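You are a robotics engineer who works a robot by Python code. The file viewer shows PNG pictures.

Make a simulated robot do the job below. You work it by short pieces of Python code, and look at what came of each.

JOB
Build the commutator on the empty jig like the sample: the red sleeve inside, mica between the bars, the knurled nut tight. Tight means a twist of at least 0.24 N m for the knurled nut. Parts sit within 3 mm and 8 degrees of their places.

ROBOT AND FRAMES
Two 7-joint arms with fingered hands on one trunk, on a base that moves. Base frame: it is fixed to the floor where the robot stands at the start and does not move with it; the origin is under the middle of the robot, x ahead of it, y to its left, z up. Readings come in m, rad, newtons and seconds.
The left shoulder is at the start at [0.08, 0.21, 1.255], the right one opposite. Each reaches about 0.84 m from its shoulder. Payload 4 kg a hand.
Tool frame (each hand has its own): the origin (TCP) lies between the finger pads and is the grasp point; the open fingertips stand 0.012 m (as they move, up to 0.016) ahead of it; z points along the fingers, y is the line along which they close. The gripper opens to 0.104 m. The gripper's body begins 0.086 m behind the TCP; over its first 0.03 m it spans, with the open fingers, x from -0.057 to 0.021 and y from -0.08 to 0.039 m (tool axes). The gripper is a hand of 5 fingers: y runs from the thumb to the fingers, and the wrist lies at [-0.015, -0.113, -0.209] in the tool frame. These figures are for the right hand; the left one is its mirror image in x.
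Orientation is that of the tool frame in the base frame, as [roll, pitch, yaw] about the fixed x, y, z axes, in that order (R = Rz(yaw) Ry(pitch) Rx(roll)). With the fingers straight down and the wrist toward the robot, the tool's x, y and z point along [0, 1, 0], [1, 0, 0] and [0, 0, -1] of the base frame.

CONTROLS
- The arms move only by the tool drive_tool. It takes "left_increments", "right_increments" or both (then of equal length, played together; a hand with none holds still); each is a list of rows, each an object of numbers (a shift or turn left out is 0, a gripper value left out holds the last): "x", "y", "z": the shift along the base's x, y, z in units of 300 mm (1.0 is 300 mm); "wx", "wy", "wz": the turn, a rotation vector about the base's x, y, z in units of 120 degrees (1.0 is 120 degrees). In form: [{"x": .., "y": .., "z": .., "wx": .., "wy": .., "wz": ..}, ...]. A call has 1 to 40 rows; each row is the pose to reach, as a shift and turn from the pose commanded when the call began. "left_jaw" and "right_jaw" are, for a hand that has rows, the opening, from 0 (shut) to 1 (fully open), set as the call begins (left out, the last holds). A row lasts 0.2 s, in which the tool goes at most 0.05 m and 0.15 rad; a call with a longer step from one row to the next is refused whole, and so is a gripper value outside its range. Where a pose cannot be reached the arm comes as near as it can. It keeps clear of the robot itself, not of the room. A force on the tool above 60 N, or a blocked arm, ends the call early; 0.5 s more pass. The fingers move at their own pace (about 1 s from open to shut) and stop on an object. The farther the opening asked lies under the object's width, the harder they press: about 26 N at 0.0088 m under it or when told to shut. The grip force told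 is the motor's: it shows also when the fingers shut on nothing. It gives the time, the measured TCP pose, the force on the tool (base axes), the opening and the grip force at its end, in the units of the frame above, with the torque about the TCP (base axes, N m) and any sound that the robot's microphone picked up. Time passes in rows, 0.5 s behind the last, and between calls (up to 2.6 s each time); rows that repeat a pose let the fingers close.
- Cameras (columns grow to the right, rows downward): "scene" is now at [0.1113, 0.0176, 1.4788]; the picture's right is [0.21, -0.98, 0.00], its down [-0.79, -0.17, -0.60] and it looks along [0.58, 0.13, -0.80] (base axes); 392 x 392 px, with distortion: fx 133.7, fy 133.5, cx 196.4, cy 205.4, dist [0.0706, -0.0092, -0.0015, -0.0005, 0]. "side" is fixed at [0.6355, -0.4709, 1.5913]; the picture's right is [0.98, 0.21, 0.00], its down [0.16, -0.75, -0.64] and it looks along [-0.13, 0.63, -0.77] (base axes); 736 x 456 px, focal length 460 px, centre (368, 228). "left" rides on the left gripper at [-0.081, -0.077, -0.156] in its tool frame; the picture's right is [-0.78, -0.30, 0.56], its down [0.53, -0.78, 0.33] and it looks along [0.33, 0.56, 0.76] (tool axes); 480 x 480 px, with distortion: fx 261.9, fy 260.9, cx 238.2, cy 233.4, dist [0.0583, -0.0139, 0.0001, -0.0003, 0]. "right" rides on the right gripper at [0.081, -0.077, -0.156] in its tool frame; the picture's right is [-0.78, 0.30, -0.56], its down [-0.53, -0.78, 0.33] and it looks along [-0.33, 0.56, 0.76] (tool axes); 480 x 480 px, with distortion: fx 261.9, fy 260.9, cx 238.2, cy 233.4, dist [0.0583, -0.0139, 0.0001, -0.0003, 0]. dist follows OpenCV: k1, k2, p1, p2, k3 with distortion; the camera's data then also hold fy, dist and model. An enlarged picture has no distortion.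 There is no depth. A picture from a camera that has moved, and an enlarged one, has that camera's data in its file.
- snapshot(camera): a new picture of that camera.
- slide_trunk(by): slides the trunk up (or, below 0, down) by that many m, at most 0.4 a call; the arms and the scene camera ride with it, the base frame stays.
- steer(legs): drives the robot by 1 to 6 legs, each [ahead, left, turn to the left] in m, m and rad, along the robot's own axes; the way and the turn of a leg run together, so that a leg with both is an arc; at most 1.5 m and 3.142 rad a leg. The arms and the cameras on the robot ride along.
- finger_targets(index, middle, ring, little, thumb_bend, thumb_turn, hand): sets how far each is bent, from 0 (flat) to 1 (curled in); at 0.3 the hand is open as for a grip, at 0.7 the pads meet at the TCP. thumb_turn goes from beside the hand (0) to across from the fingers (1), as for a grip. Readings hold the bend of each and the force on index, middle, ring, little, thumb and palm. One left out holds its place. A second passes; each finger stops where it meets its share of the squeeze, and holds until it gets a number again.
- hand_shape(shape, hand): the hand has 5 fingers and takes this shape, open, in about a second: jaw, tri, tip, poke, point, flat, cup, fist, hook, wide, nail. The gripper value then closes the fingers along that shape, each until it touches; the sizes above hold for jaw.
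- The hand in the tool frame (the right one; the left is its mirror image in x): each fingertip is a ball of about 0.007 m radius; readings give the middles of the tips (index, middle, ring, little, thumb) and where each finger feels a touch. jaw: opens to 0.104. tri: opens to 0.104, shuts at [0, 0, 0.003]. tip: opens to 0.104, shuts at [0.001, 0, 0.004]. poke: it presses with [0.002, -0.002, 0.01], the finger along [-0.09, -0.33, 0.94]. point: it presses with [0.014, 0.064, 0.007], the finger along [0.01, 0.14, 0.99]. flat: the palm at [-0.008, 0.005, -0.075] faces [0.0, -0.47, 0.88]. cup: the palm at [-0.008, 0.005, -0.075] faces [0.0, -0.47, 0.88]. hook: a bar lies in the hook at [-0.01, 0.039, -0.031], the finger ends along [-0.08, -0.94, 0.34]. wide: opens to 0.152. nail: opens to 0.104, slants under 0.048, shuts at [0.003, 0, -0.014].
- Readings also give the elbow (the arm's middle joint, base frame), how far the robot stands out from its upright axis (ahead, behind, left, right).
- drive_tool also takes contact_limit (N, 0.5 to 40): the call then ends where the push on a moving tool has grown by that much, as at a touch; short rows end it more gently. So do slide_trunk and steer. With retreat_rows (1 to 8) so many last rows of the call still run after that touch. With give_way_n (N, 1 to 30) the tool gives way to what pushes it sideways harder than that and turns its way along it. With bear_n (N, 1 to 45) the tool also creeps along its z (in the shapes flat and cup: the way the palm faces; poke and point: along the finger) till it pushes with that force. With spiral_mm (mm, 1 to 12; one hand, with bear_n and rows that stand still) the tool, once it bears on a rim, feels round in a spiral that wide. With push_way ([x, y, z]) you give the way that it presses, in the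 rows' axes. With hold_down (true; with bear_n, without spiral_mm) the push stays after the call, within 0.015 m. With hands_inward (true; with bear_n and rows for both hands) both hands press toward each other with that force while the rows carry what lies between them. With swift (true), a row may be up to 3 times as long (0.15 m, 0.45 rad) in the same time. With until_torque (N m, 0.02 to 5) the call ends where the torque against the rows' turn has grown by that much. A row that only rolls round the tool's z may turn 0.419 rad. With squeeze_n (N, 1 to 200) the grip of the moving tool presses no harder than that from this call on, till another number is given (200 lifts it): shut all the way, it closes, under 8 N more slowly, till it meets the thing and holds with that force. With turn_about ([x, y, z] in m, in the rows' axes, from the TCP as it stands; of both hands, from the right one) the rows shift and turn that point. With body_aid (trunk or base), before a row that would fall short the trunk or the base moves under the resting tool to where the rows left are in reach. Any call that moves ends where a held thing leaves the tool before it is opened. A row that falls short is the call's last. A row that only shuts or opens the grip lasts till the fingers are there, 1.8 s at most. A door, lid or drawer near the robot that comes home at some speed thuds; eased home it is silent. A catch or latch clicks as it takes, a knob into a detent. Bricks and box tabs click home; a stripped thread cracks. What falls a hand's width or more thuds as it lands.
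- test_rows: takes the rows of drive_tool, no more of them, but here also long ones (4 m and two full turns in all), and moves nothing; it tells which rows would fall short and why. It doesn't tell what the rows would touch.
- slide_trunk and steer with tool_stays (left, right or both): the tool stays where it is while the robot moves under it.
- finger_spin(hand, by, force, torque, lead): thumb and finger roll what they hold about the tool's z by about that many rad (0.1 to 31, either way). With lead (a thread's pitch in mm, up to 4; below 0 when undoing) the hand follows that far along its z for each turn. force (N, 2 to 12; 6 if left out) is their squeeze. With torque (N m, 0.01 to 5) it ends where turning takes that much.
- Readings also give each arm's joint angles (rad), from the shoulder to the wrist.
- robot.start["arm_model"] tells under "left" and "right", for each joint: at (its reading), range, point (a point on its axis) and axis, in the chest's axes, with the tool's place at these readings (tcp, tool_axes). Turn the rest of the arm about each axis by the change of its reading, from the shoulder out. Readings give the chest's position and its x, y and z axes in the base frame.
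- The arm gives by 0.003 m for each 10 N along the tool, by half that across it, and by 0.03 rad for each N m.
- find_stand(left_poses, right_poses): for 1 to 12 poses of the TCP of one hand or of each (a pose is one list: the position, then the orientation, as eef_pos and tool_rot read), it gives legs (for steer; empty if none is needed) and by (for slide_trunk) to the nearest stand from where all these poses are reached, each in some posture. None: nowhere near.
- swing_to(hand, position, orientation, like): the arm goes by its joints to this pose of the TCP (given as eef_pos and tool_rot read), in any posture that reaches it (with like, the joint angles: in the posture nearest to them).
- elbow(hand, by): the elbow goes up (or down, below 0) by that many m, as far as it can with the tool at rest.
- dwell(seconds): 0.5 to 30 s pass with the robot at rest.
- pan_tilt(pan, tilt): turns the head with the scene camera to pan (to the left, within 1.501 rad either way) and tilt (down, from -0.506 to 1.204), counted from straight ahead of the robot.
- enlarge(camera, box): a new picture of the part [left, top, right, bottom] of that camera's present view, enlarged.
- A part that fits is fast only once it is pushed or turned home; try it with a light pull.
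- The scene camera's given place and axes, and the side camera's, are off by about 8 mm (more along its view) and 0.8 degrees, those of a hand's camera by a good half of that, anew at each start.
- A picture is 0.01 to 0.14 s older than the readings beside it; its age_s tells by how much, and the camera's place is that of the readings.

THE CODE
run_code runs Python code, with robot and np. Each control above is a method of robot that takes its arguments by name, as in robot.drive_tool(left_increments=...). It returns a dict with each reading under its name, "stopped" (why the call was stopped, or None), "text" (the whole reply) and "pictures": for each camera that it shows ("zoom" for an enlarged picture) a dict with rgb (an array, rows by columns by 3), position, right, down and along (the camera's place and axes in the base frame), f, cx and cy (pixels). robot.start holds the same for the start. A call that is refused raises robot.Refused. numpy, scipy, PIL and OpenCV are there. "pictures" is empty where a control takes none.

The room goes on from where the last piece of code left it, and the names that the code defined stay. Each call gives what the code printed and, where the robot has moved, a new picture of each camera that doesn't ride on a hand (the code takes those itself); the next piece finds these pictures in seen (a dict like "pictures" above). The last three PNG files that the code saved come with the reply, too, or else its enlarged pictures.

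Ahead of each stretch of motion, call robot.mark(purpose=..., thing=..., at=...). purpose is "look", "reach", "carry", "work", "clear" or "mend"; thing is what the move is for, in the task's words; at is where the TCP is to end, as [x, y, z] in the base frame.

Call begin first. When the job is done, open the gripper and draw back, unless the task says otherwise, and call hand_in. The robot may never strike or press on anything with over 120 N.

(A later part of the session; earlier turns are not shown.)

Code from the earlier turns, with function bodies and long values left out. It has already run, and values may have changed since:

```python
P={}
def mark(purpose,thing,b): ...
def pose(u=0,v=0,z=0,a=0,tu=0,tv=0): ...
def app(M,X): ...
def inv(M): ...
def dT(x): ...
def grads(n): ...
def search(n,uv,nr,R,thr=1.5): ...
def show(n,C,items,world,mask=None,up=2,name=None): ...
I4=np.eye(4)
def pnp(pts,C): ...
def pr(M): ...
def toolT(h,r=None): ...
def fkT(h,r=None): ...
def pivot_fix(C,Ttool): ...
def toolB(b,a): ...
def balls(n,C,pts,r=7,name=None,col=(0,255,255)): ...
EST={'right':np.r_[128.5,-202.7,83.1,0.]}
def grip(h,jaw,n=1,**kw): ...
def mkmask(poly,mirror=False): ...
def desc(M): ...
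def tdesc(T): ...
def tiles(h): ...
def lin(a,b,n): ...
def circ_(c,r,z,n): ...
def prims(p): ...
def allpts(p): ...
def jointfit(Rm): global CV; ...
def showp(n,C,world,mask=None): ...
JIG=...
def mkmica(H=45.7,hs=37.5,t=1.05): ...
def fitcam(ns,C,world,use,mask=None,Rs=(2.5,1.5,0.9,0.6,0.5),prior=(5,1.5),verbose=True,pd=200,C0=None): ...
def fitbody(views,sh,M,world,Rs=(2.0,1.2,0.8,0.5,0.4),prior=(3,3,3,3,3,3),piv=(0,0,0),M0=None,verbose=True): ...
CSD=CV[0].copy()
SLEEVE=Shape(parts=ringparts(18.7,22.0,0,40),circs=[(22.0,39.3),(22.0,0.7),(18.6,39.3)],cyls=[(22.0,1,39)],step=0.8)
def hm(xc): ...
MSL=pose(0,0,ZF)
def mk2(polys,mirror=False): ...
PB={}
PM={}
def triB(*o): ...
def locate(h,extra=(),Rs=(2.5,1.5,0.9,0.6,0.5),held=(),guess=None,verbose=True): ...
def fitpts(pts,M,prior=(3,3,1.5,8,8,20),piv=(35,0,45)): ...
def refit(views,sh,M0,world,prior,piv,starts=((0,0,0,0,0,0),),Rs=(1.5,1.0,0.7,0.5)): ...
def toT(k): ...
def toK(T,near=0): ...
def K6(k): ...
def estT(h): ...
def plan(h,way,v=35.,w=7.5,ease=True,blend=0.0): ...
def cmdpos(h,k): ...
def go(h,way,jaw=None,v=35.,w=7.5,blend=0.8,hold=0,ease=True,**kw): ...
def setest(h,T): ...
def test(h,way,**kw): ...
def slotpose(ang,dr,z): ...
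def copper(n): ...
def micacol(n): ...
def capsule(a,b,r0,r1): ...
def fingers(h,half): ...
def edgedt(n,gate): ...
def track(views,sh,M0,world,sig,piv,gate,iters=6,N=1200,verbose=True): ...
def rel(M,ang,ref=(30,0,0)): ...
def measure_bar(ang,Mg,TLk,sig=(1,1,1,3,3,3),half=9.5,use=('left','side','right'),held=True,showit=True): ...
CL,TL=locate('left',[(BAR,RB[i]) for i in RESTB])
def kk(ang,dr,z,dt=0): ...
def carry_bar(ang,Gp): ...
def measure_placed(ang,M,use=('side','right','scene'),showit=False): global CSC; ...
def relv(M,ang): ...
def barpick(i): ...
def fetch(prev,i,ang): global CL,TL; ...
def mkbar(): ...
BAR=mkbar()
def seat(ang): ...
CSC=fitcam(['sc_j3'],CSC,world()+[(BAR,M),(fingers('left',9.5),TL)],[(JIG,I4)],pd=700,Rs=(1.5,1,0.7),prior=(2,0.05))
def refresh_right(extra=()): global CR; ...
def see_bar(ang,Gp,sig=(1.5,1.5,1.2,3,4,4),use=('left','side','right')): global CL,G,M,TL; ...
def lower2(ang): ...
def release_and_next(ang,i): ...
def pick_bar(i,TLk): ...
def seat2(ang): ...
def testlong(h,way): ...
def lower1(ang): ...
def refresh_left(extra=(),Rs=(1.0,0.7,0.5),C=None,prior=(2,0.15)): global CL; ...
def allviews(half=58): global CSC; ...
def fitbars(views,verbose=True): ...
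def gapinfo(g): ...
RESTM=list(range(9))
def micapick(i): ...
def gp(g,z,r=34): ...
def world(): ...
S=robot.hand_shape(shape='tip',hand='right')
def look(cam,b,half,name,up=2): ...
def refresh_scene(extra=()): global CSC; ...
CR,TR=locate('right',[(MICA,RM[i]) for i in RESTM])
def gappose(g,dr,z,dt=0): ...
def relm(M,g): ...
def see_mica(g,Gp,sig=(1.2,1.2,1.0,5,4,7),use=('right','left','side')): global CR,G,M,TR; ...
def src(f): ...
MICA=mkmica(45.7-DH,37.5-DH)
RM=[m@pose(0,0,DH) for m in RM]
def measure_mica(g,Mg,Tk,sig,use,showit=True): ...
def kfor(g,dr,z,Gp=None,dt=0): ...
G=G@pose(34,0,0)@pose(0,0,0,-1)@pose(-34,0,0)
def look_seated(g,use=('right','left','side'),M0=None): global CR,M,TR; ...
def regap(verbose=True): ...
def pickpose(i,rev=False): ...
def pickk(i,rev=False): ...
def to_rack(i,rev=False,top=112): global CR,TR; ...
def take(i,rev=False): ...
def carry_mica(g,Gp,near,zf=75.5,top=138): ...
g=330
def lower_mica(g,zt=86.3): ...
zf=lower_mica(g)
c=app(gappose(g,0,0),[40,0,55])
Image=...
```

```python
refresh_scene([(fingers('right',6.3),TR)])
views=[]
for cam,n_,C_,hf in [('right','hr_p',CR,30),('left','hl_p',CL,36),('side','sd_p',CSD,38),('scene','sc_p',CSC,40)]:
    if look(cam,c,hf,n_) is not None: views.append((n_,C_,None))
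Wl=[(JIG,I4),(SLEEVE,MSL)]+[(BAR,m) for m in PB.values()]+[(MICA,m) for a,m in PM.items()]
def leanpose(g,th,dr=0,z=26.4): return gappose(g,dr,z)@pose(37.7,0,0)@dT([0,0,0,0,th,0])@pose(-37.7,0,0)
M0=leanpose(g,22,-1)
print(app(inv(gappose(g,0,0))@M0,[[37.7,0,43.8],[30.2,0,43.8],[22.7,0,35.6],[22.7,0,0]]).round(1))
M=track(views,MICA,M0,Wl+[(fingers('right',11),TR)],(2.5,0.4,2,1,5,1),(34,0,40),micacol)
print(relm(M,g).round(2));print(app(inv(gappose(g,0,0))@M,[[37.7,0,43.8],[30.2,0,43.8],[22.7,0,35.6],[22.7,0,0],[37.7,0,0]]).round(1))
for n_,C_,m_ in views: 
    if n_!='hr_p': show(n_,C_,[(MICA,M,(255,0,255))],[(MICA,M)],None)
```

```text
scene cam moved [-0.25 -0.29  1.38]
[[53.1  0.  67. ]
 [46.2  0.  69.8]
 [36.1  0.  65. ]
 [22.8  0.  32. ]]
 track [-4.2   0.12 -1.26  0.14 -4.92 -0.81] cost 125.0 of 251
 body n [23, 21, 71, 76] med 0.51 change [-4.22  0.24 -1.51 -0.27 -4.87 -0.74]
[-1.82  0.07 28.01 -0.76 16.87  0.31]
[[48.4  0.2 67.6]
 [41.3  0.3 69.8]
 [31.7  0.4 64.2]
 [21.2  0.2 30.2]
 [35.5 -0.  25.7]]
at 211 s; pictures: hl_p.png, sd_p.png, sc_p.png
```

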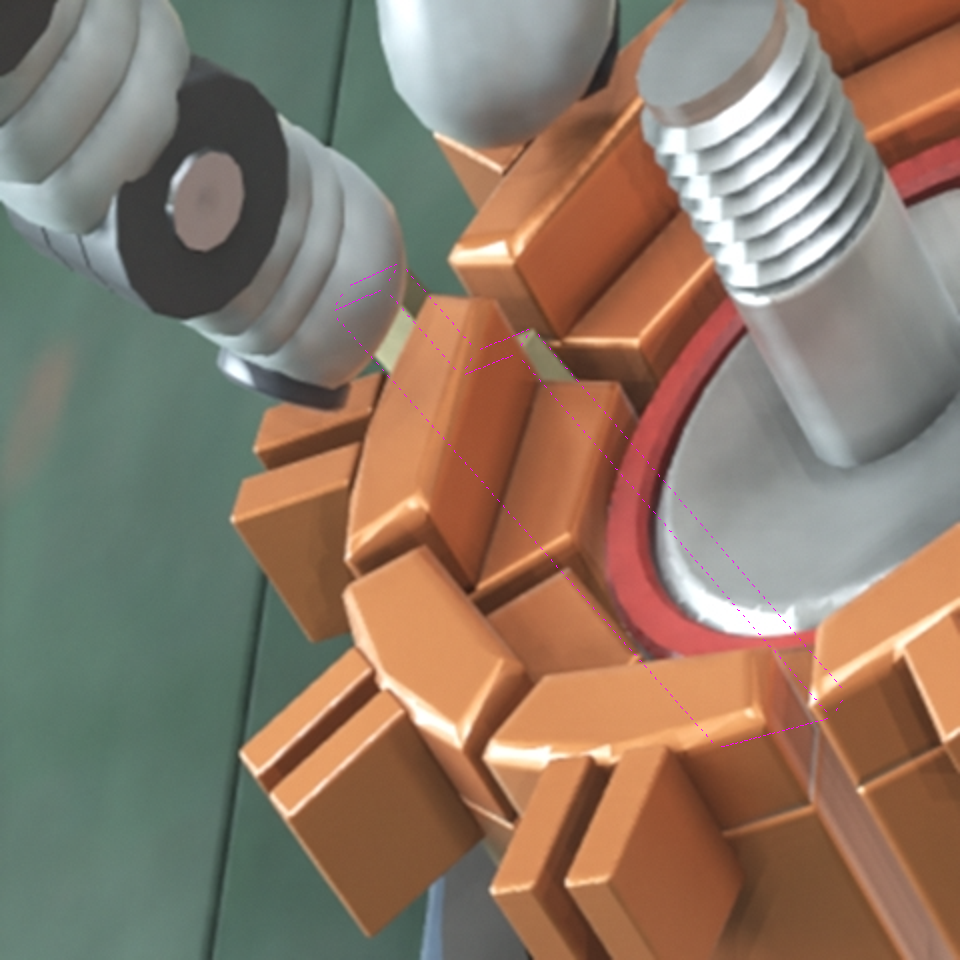

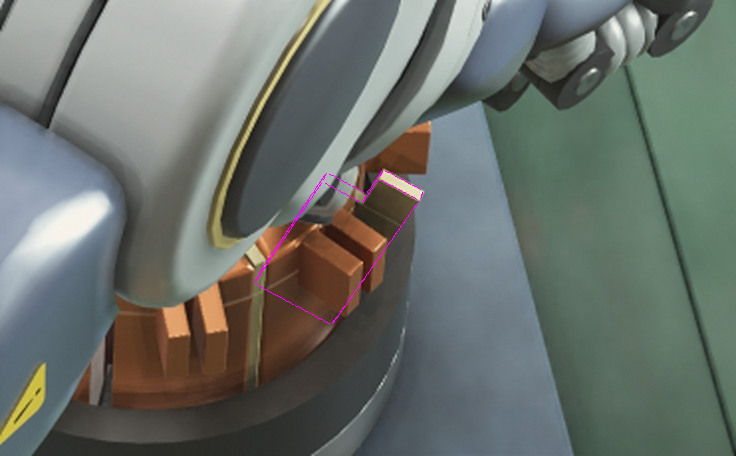

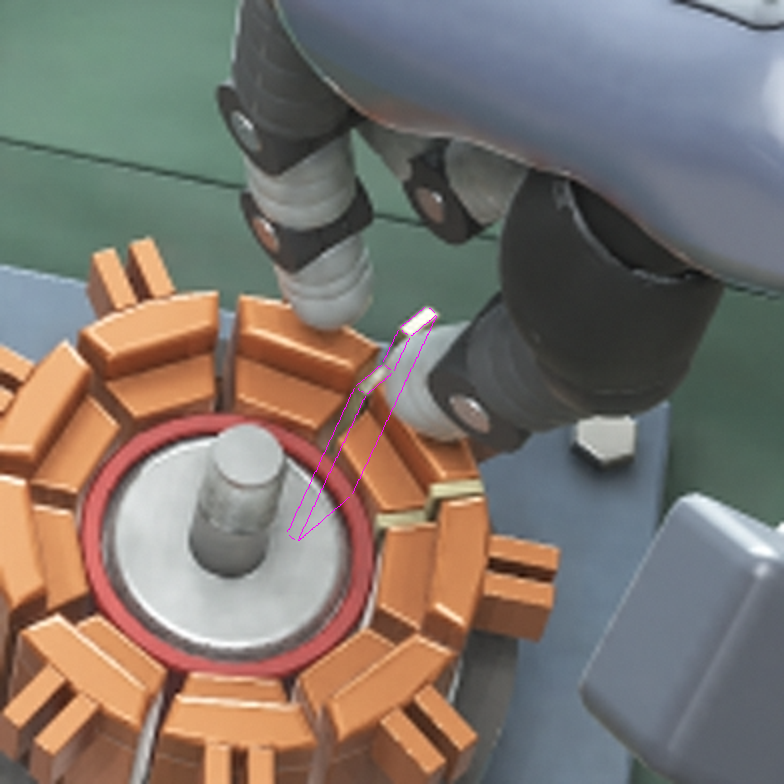

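```python
MLEAN=M.copy()
e=EST['right'].copy();Rr=toT(e)[:3,:3]
def tipk(g,r,t,z,tip,e=None):
    e=EST['right'] if e is None else e
    p=app(gappose(g,0,0),[r,t,z]);k=e.copy();k[:3]=p-toT(e)[:3,:3]@np.array(tip);return k
ti=[0.9,23.3,4.3];th=[0,-23.5,3]
k1=e.copy();k1[2]=91
k2=tipk(g,60,-0.5,87,ti);k3=tipk(g,59,-0.5,71,ti);k4=tipk(g,45.3,-0.5,71.5,ti)
for k in (k1,k2,k3,k4):
    p=app(toT(k),[ti,th]);print(k.round(1),app(inv(gappose(g,0,0)),p).round(1).tolist(),np.hypot(p[:,0],p[:,1]).round(1))
print(test('right',[k1,k2,k3,k4],v=10))
mark('mend','mica',k4[:3])
go('right',[k1,k2,k3],jaw=0.3,v=9,w=3,blend=0.5,hold=1)
print(np.round(np.array(S['right_fingertips'])*1000,1))
CR,TR=locate('right',[(BAR,m) for m in PB.values()],held=[(MICA,MLEAN)]);setest('right',TR)
tips=np.array(S['right_fingertips'])*1000
print('index in gap frame',app(inv(gappose(g,0,0))@TR,tips[0]).round(1))
for cam,n_ in [('right','hr_p'),('left','hl_p'),('scene','sc_p')]:
    look(cam,app(gappose(g,0,0),[46,0,68]),30,n_);Image.fromarray(P[n_]['rgb']).resize((800,800),Image.BICUBIC).save(n_+'.png')
```

```text
[ 27.4 -17.3  91.   52.9   1.   -5.9] [[34.3, 22.4, 89.1], [29.5, -24.1, 85.6]] [40.9 38.1]
[ 38.1 -50.   88.9  52.9   1.   -5.9] [[60.0, -0.5, 87.0], [55.2, -46.9, 83.5]] [60.  72.5]
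[ 37.2 -49.5  72.9  52.9   1.   -5.9] [[59.0, -0.5, 71.0], [54.2, -46.9, 67.5]] [59.  71.7]
[ 25.4 -42.6  73.4  52.9   1.   -5.9] [[45.3, -0.5, 71.5], [40.5, -46.9, 68.0]] [45.3 62. ]
(9, 'every row is in reach')
t 213.5 stopped None
right B [ 38.  -48.2  75.3] psi 52.84 tilt [2.72 5.3 ] F [0.4, 0.2, -0.3] T [-0.03, 0.0, 0.0] open 0.0276 grip 0.1
  >> ["right joints allow a turn about the tool's z of: [2.094, -2.967]"]
[[  0.3  21.8   4. ]
 [ -8.6  -4.2 -46.6]
 [-24.2  -6.8 -54.6]
 [-36.3  -7.5 -61.6]
 [  0.  -22.8   3.2]]
['hr_t0', 'hr_t1', 'hr_t2', 'hr_t3'] n 6514 med 0.82 shift [ 0.67 -0.22 -0.89  0.   -0.01 -0.01]
right pos [ 37.22 -49.78  73.97] psi 52.83 lean(u,v) [-2.72 -5.33] EST [ 37.25 -49.52  72.86  52.87   1.05  -5.91]
index in gap frame [59.5 -2.3 72.2]
at 214 s; pictures: scene, side, hr_p.png, hl_p.png, sc_p.png
```

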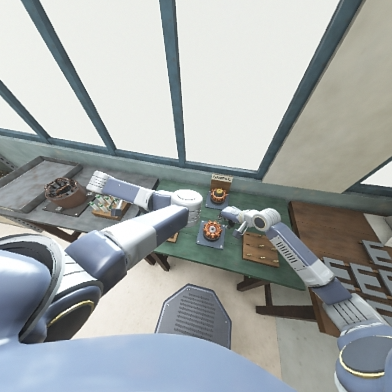

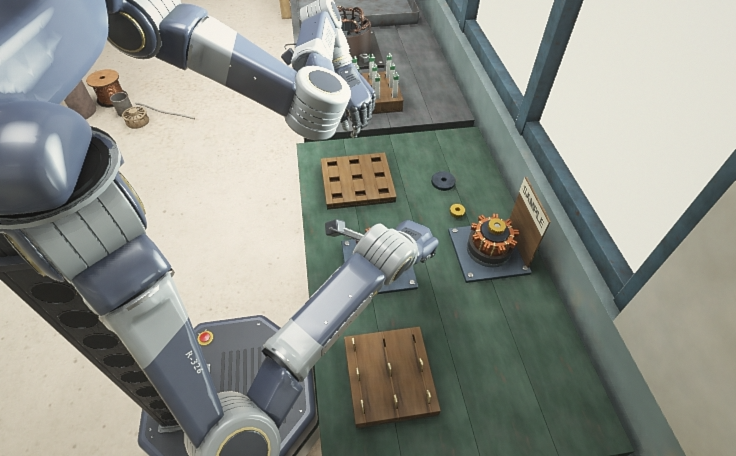

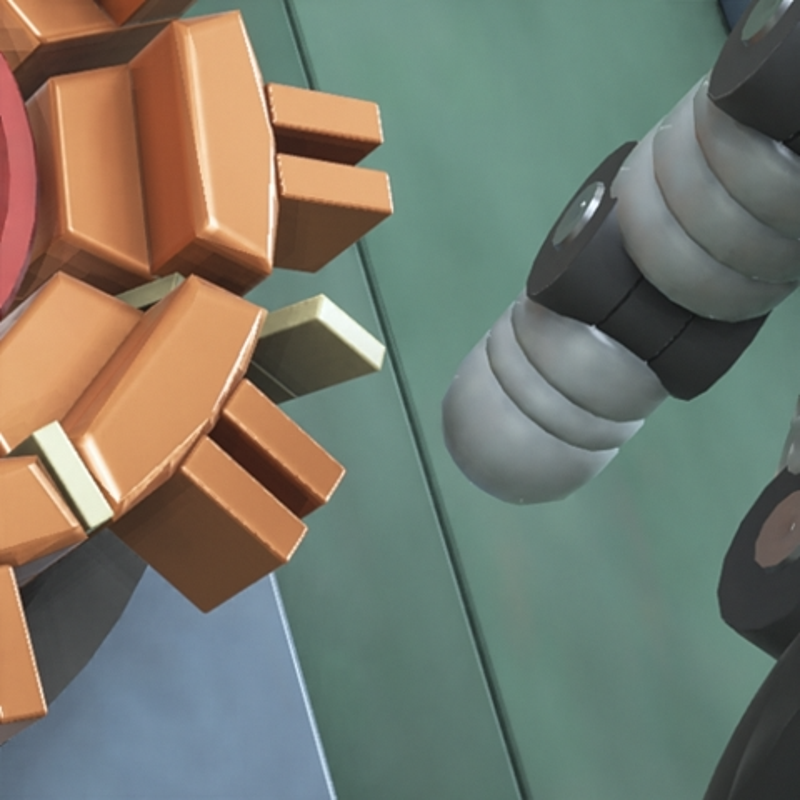

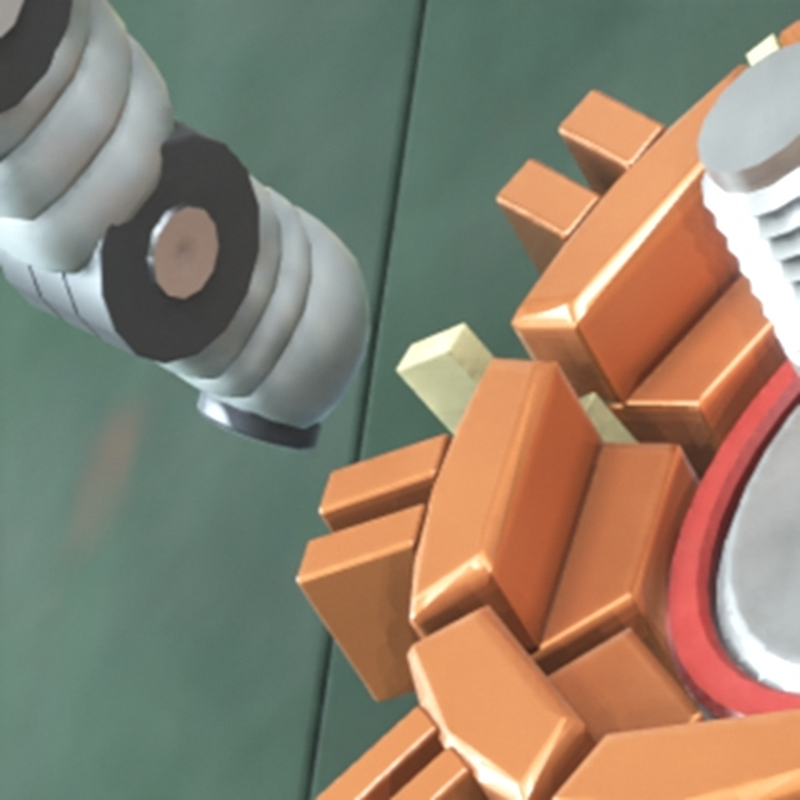

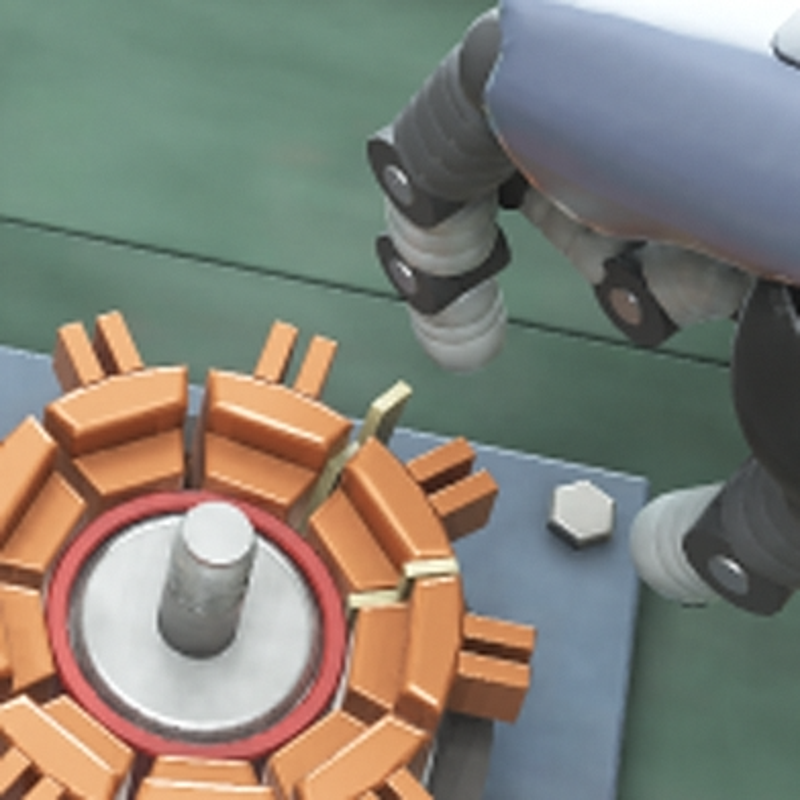

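```python
ti=tips[0]
ka=tipk(g,55,-1.0,71,ti);kb=tipk(g,46,-1.0,71.5,ti)
go('right',[ka,kb],v=3,w=2,blend=0.5,contact_limit=2.5)
print(S['right_finger forces'])
look_seated(g,use=('right','left','scene'))
print('index in gap frame',app(inv(gappose(g,0,0))@TR,tips[0]).round(1))
```

```text
t 215.2 stopped None
right B [ 26.1 -41.1  72.6] psi 52.84 tilt [2.72 5.3 ] F [0.9, 0.4, 0.1] T [0.02, 0.01, 0.04] open 0.0276 grip 0.0
  >> ["right joints allow a turn about the tool's z of: [2.094, -2.967]"]
[0.0, 0.0, 0.1, 0.0, 0.0, 0.0]
['hr_t0', 'hr_t1', 'hr_t2', 'hr_t3'] n 6640 med 0.82 shift [-0.43 -0.54  0.63 -0.01 -0.    0.04]
right pos [ 26.26 -41.04  72.75] psi 52.80 lean(u,v) [-2.7  -5.34] EST [ 26.2  -41.85  73.23  52.89   1.05  -5.9 ]
index in gap frame [45.7 -0.3 71. ]
at 215 s; pictures: scene, side, hr_p.png, hl_p.png, sc_p.png
```

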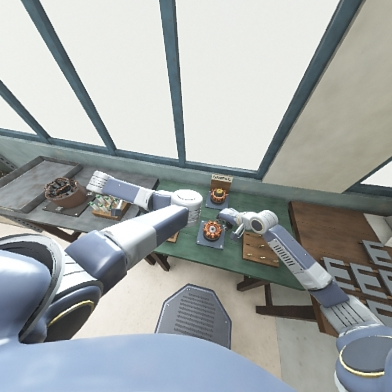

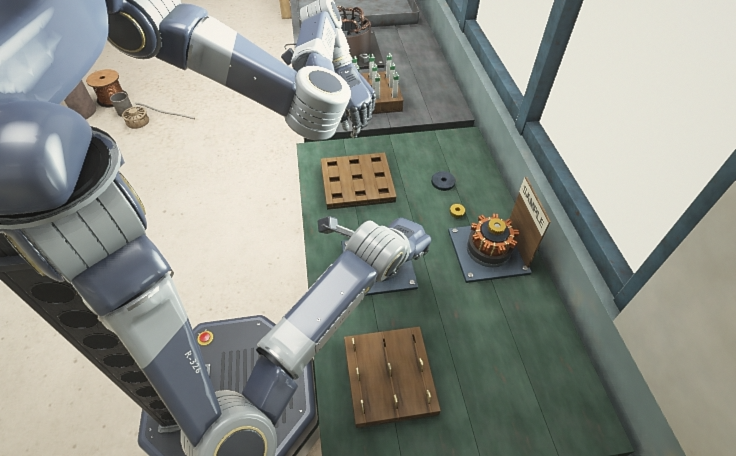

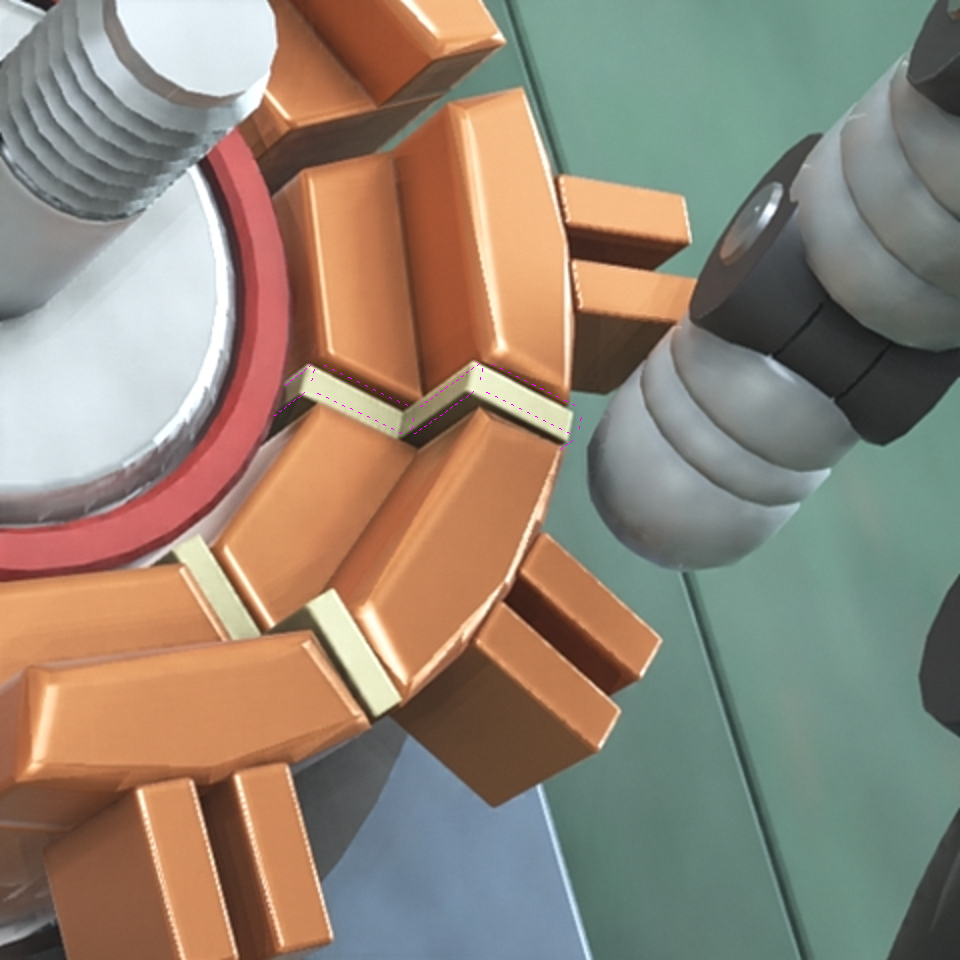

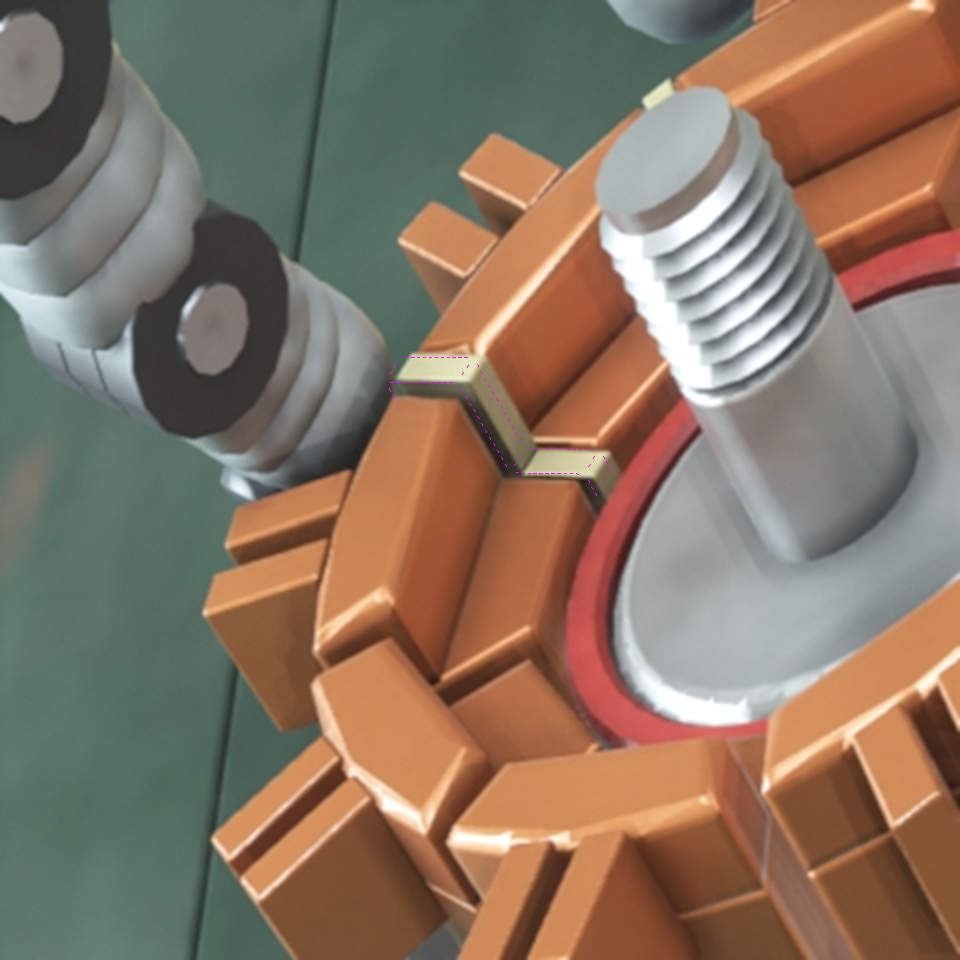

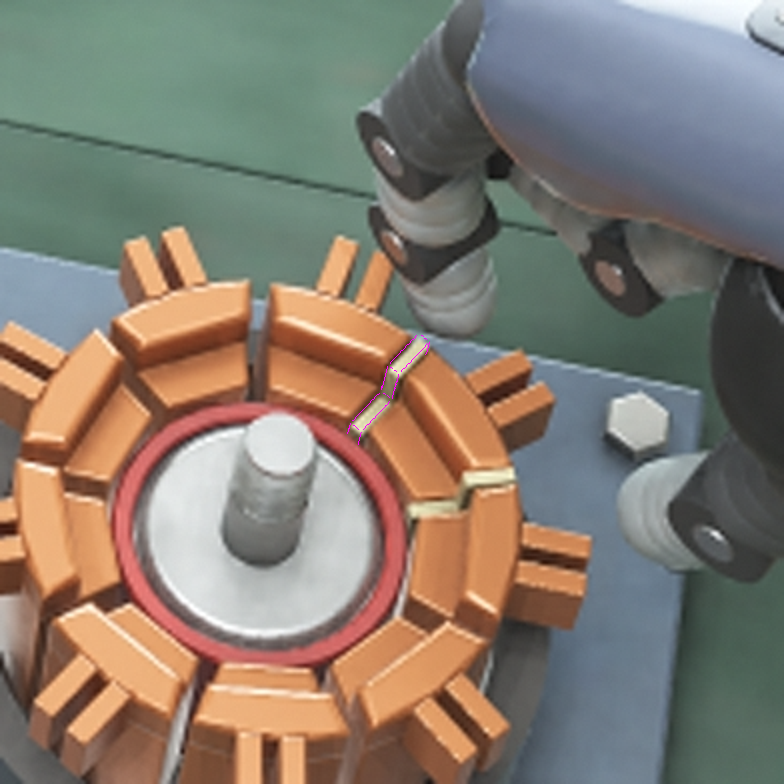

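```python
PM[330]=gappose(330,-0.6,26.4)
def to_rack(i,rev=False,top=112,jaw=None):
    k=pickk(i,rev);hv=k.copy();hv[2]=70;e=EST['right']
    mid=e+(hv-e)*0.55;mid[2]=top
    way=[mid,hv] if e[2]>=100 else [np.r_[e[:2],max(104,top-8),e[3:]],mid,hv]
    n_,t_=test('right',way,v=30,blend=0.8)
    if 'every row' not in t_: print(t_);raise SystemExit
    mark('reach','mica',k[:3])
    go('right',way,jaw=jaw,v=30,blend=0.8,hold=2 if abs(hv[3]-e[3])>90 else 1)
    global CR,TR
    CR,TR=locate('right',[(MICA,RM[j]) for j in RESTM]);setest('right',TR)
    look('right',k[:3],30,'hr_p');show('hr_p',CR,[(MICA,RM[i],(255,0,255))],world(),None)
def take(i,rev=False):
    k=pickk(i,rev)
    go('right',[k],jaw=0.16,v=9,w=3,contact_limit=4)
    if S['stopped']: raise SystemExit
    grip('right',0.004,n=3,squeeze_n=5)
    f=S['right_finger forces']
    if min(f[0],f[4])<3: raise SystemExit
    RESTM.remove(i)
to_rack(5)
```

```text
t 217.7 stopped None
right B [  34.1 -243.1   69.2] psi -6.87 tilt [ 7.02 -0.79] F [-0.2, 0.4, -0.6] T [0.03, 0.0, -0.02] open 0.0276 grip 0.2
  >> ["right joints allow a turn about the tool's z of: [1.047, -3.84]"]
['hr_t0', 'hr_t1', 'hr_t2', 'hr_t3'] n 1835 med 0.43 shift [-1.72 -0.4   0.33  0.27  0.   -0.09]
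right pos [  33.19 -241.6    68.84] psi -6.78 lean(u,v) [-7.11  0.85] EST [  32.85 -242.9    70.     -7.      0.     -7.  ]
at 218 s; pictures: scene, side, hr_p.png
```

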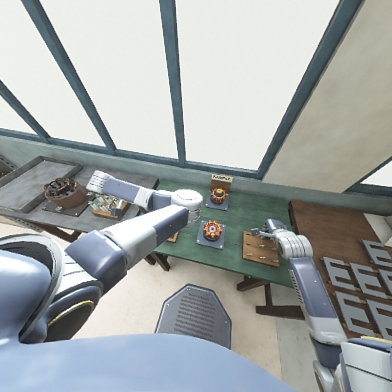

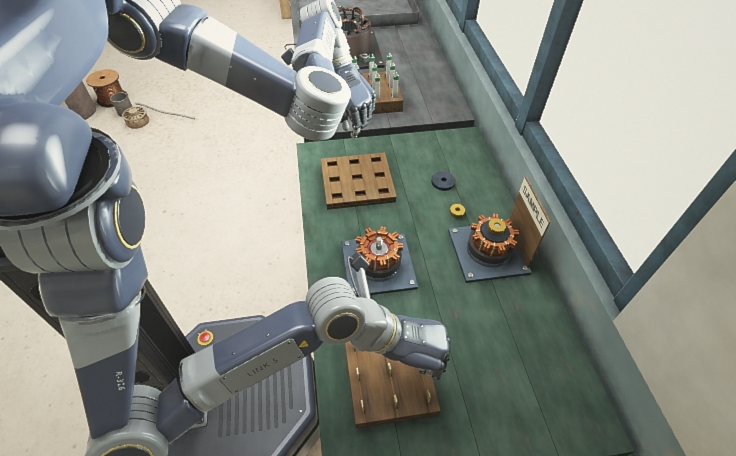

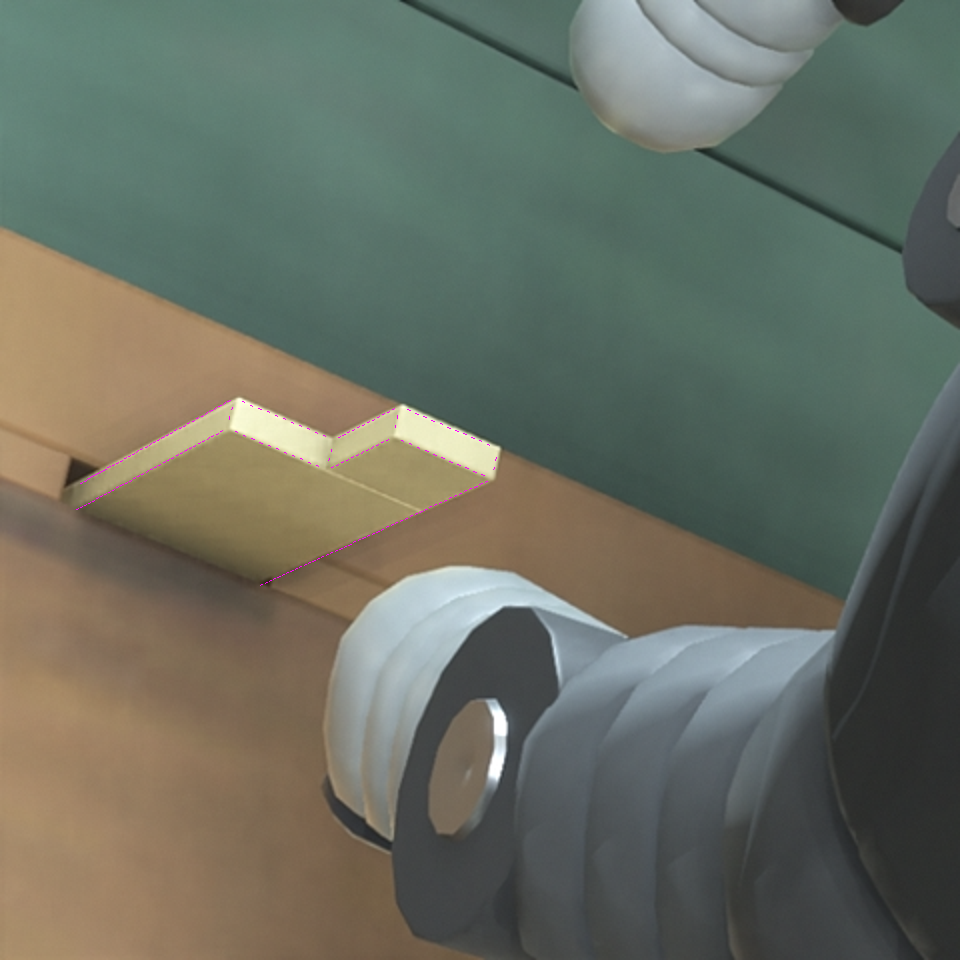

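```python
LEAN=2.5
def gl(g,dr,z,dt=0,lean=None): return gappose(g,dr,z,dt)@pose(30,0,0)@dT([0,0,0,0,LEAN if lean is None else lean,0])@pose(-30,0,0)
def kfor(g,dr,z,Gp=None,dt=0,near=None): return toK(gl(g,dr,z,dt)@inv(G if Gp is None else Gp),EST['right'][3] if near is None else near)
def carry_mica(g,Gp,near,zf=75.5,top=138,via=None):
    k=kfor(g,7,zf,Gp,near=near);e=EST['right']
    up=k.copy();up[2]=top;mid=(e+up)/2;mid[2]=top
    if via is not None: mid[:2]=via
    way=[np.r_[e[:2],70,e[3:]],np.r_[e[:2],105,e[3:]],mid,up,k]
    n_,t_=test('right',way,v=26,blend=0.8)
    if 'every row' not in t_: print(t_);raise SystemExit
    mark('carry','mica',kfor(g,0,42,Gp,near=near)[:3])
    go('right',way,v=26,blend=0.8,hold=2 if abs(near-e[3])>90 else 1)
Gn=inv(toT(np.array([33.3,-0.5,44.1,82.6,0.8,-6.2])))
print(relm(gl(10,0,40),10).round(2),kfor(10,7,75.5,Gn,near=93).round(1))
g=10
take(5);carry_mica(g,Gn,93,top=132)
see_mica(g,Gn,sig=(1,1,1,3,3,5),use=('right','left','scene'))
```

```text
[ 0.   0.  40.   0.   2.5  0. ] [ 41.6   7.2 119.4  93.3   3.3  -5.9]
t 218.9 stopped None
right B [  34.6 -243.    51.2] psi -7.38 tilt [ 6.95 -0.9 ] F [0.1, -0.2, 0.4] T [-0.01, -0.03, 0.02] open 0.015 grip 0.0
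  >> ["right joints allow a turn about the tool's z of: [1.047, -3.84]"]
t 220.4 stopped None
right B [  34.4 -242.9   51.2] psi -7.38 tilt [ 6.95 -0.9 ] F [-0.2, -0.3, -0.6] T [0.03, 0.02, 0.0] open 0.0002 grip 5.5
  >> ["right joints allow a turn about the tool's z of: [1.047, -3.84]"]
  fingers [5.5, 0.0, 0.0, 0.1, 5.5, 0.0] tips [[1.4, 6.3, 4.8], [-8.7, -3.9, -52.9], [0.7, -6.8, 3.2]]
t 224.6 stopped None
right B [ 41.9   6.5 119.7] psi 92.7 tilt [-3.37  5.47] F [0.2, -0.7, 1.4] T [0.02, 0.02, -0.03] open 0.0002 grip 5.4
  >> ["right joints allow a turn about the tool's z of: [1.92, -2.094]"]
['hr_t0', 'hr_t1', 'hr_t2', 'hr_t3'] n 7813 med 0.83 shift [-0.26  2.41 -1.32 -0.37  0.01  0.2 ]
right pos [ 42.22   4.43 119.3 ] psi 92.76 lean(u,v) [ 3.59 -5.45] EST [ 41.61   7.19 119.41  93.28   3.28  -5.87]
 left cam moved [-0.16 -0.03  0.02]
 scene cam moved [ 0.24  0.03 -0.59]
 track [-0.05  1.21  0.54  0.62  0.45 -0.28] cost 201.0 of 656
 body n [189, 159, 199] med 0.66 change [-0.05  1.19  0.4   0.52  0.51 -0.44]
MICA dr,dt,z,yaw,lean r,t [ 6.66 -1.37 75.85 -0.8   3.06 -0.31]
 G [33.33 -1.67 43.71 83.07  0.23 -5.75] fingers [5.3, 0.0, 0.0, 0.0, 5.5, 0.1]
at 225 s; pictures: scene, side, hr_p.png, hl_p.png, sc_p.png
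```

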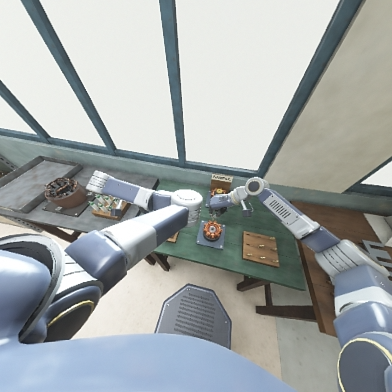

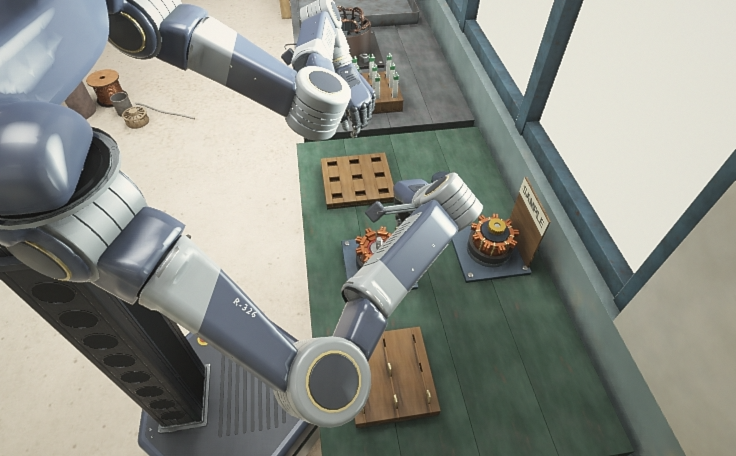

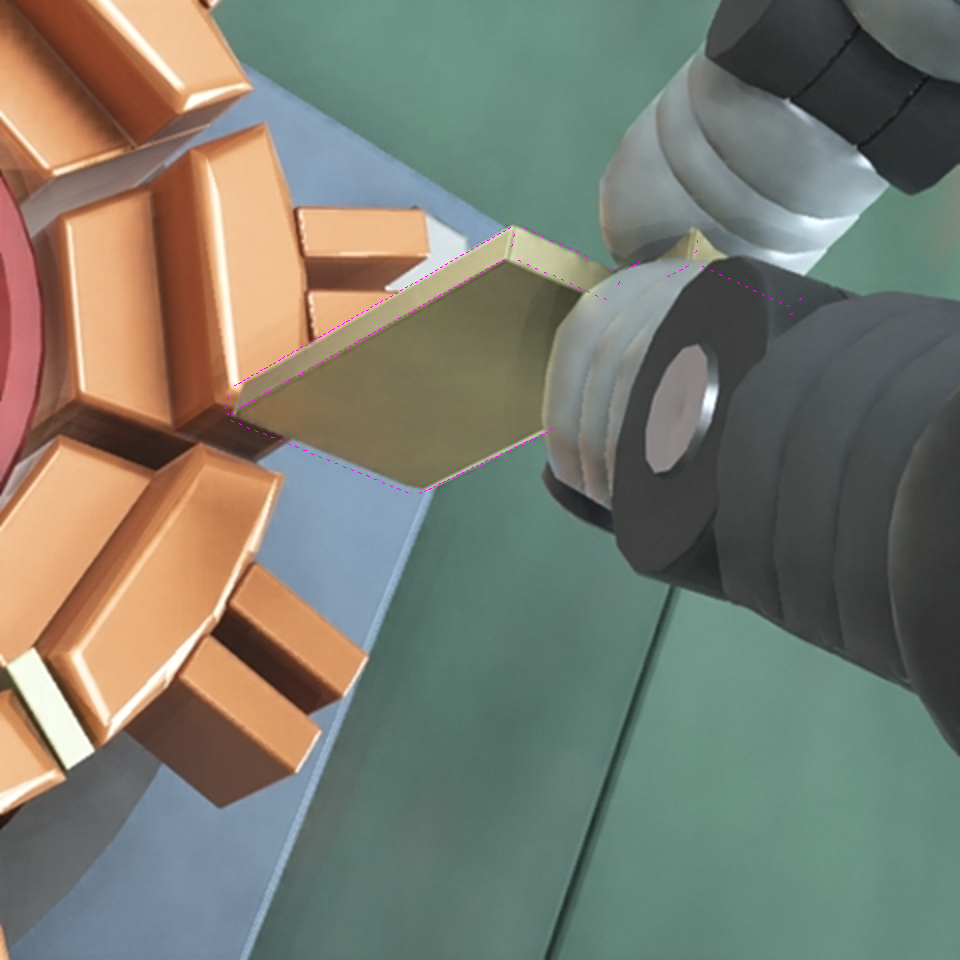

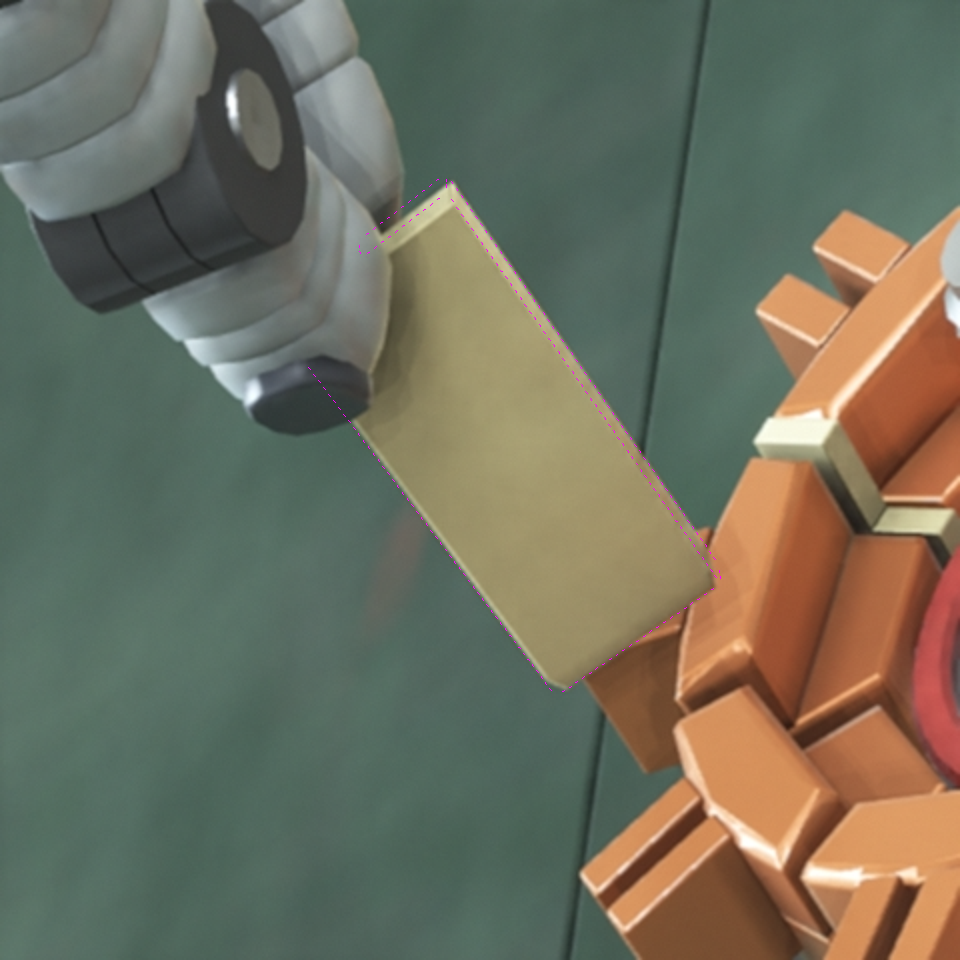

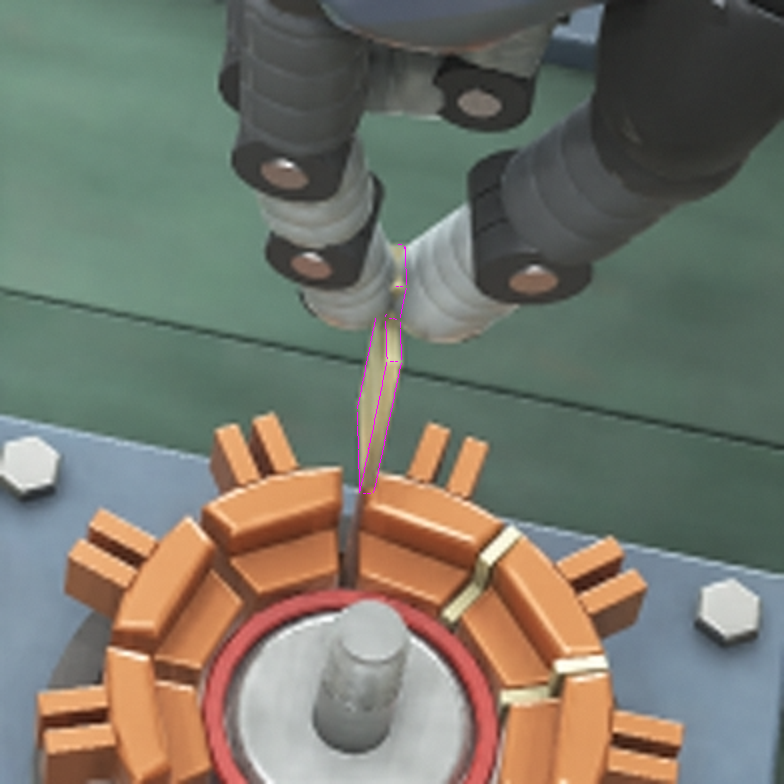

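```python
def align(g,use,tol=0.8):
    go('right',[kfor(g,7,72.2)],v=4,w=3,hold=1)
    see_mica(g,G,sig=(0.6,0.6,0.6,1.5,1.5,2),use=use)
    r=relm(M,g);return abs(r[1])<tol
def lower_mica(g,zt=86.6,dr=0.0):
    z0=relm(TR@G,g)[2]
    ke=kfor(g,0,40);zf=40+zt-ke[2]
    way=([kfor(g,7,72.5)] if z0>73.5 else [kfor(g,7,z0-0.6)])+[kfor(g,6.5,66),kfor(g,6,59),kfor(g,dr,zf+4),kfor(g,dr,zf)]
    go('right',way,v=4,w=2,blend=0.5,contact_limit=3)
    return zf
use=('right','left','scene')
if align(g,use):
    print(lower_mica(g));see_mica(g,G,sig=(0.6,0.6,0.6,1.0,1.0,1.5),use=use)
```

```text
t 225.4 stopped None
right B [ 42.3   8.1 116.7] psi 93.71 tilt [-3.12  5.49] F [-0.3, 0.0, 0.1] T [0.0, 0.0, 0.0] open 0.0002 grip 5.2
  >> ["right joints allow a turn about the tool's z of: [1.92, -2.094]"]
['hr_t0', 'hr_t1', 'hr_t2', 'hr_t3'] n 7731 med 0.83 shift [ 1.1  -0.2  -0.71  0.26  0.01  0.22]
right pos [ 42.38   6.09 116.74] psi 93.60 lean(u,v) [ 3.27 -5.51] EST [ 41.84   6.04 115.72  93.76   2.72  -5.44]
 left cam moved [0.12 0.1  0.03]
 scene cam moved [ 0.07  0.15 -0.06]
 track [-0.12  0.31 -0.23 -0.64 -0.31  0.51] cost 243.0 of 668
 body n [168, 172, 188] med 0.67 change [-0.02  0.12 -0.46 -0.3  -0.03  0.11]
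MICA dr,dt,z,yaw,lean r,t [ 7.4   0.07 72.78  0.1   2.62  0.  ]
 G [33.35 -1.8  44.16 82.96  0.3  -6.05] fingers [5.4, 0.0, 0.0, 0.0, 5.4, 0.1]
t 227.9 stopped None
right B [34.   6.9 87.4] psi 93.71 tilt [-3.12  5.49] F [0.8, 0.6, 0.8] T [-0.01, 0.03, 0.0] open 0.0002 grip 5.1
  >> ["right joints allow a turn about the tool's z of: [2.094, -2.094]"]
42.63106683922075
['hr_t0', 'hr_t1', 'hr_t2', 'hr_t3'] n 6954 med 0.76 shift [-0.7  -0.03 -0.08  0.09 -0.13  0.01]
right pos [34.47  4.39 86.26] psi 93.59 lean(u,v) [ 3.27 -5.53] EST [35.03  4.6  86.6  93.65  2.78 -5.74]
 left cam moved [ 0.04  0.01 -0.05]
 scene cam moved [ 0.02  0.03 -0.04]
 track [-0.12  0.33  0.12 -0.29 -1.64  0.7 ] cost 158.0 of 344
 body n [96, 103, 94] med 0.9 change [-0.19  0.1   0.02 -0.11 -1.47 -0.45]
MICA dr,dt,z,yaw,lean r,t [ 0.15 -0.05 42.2  -0.36  1.15  0.1 ]
 G [33.65 -1.91 44.14 83.33  1.77 -5.98] fingers [5.5, 0.1, 0.0, 0.0, 5.4, 0.0]
at 228 s; pictures: scene, side, hr_p.png, hl_p.png, sc_p.png
```

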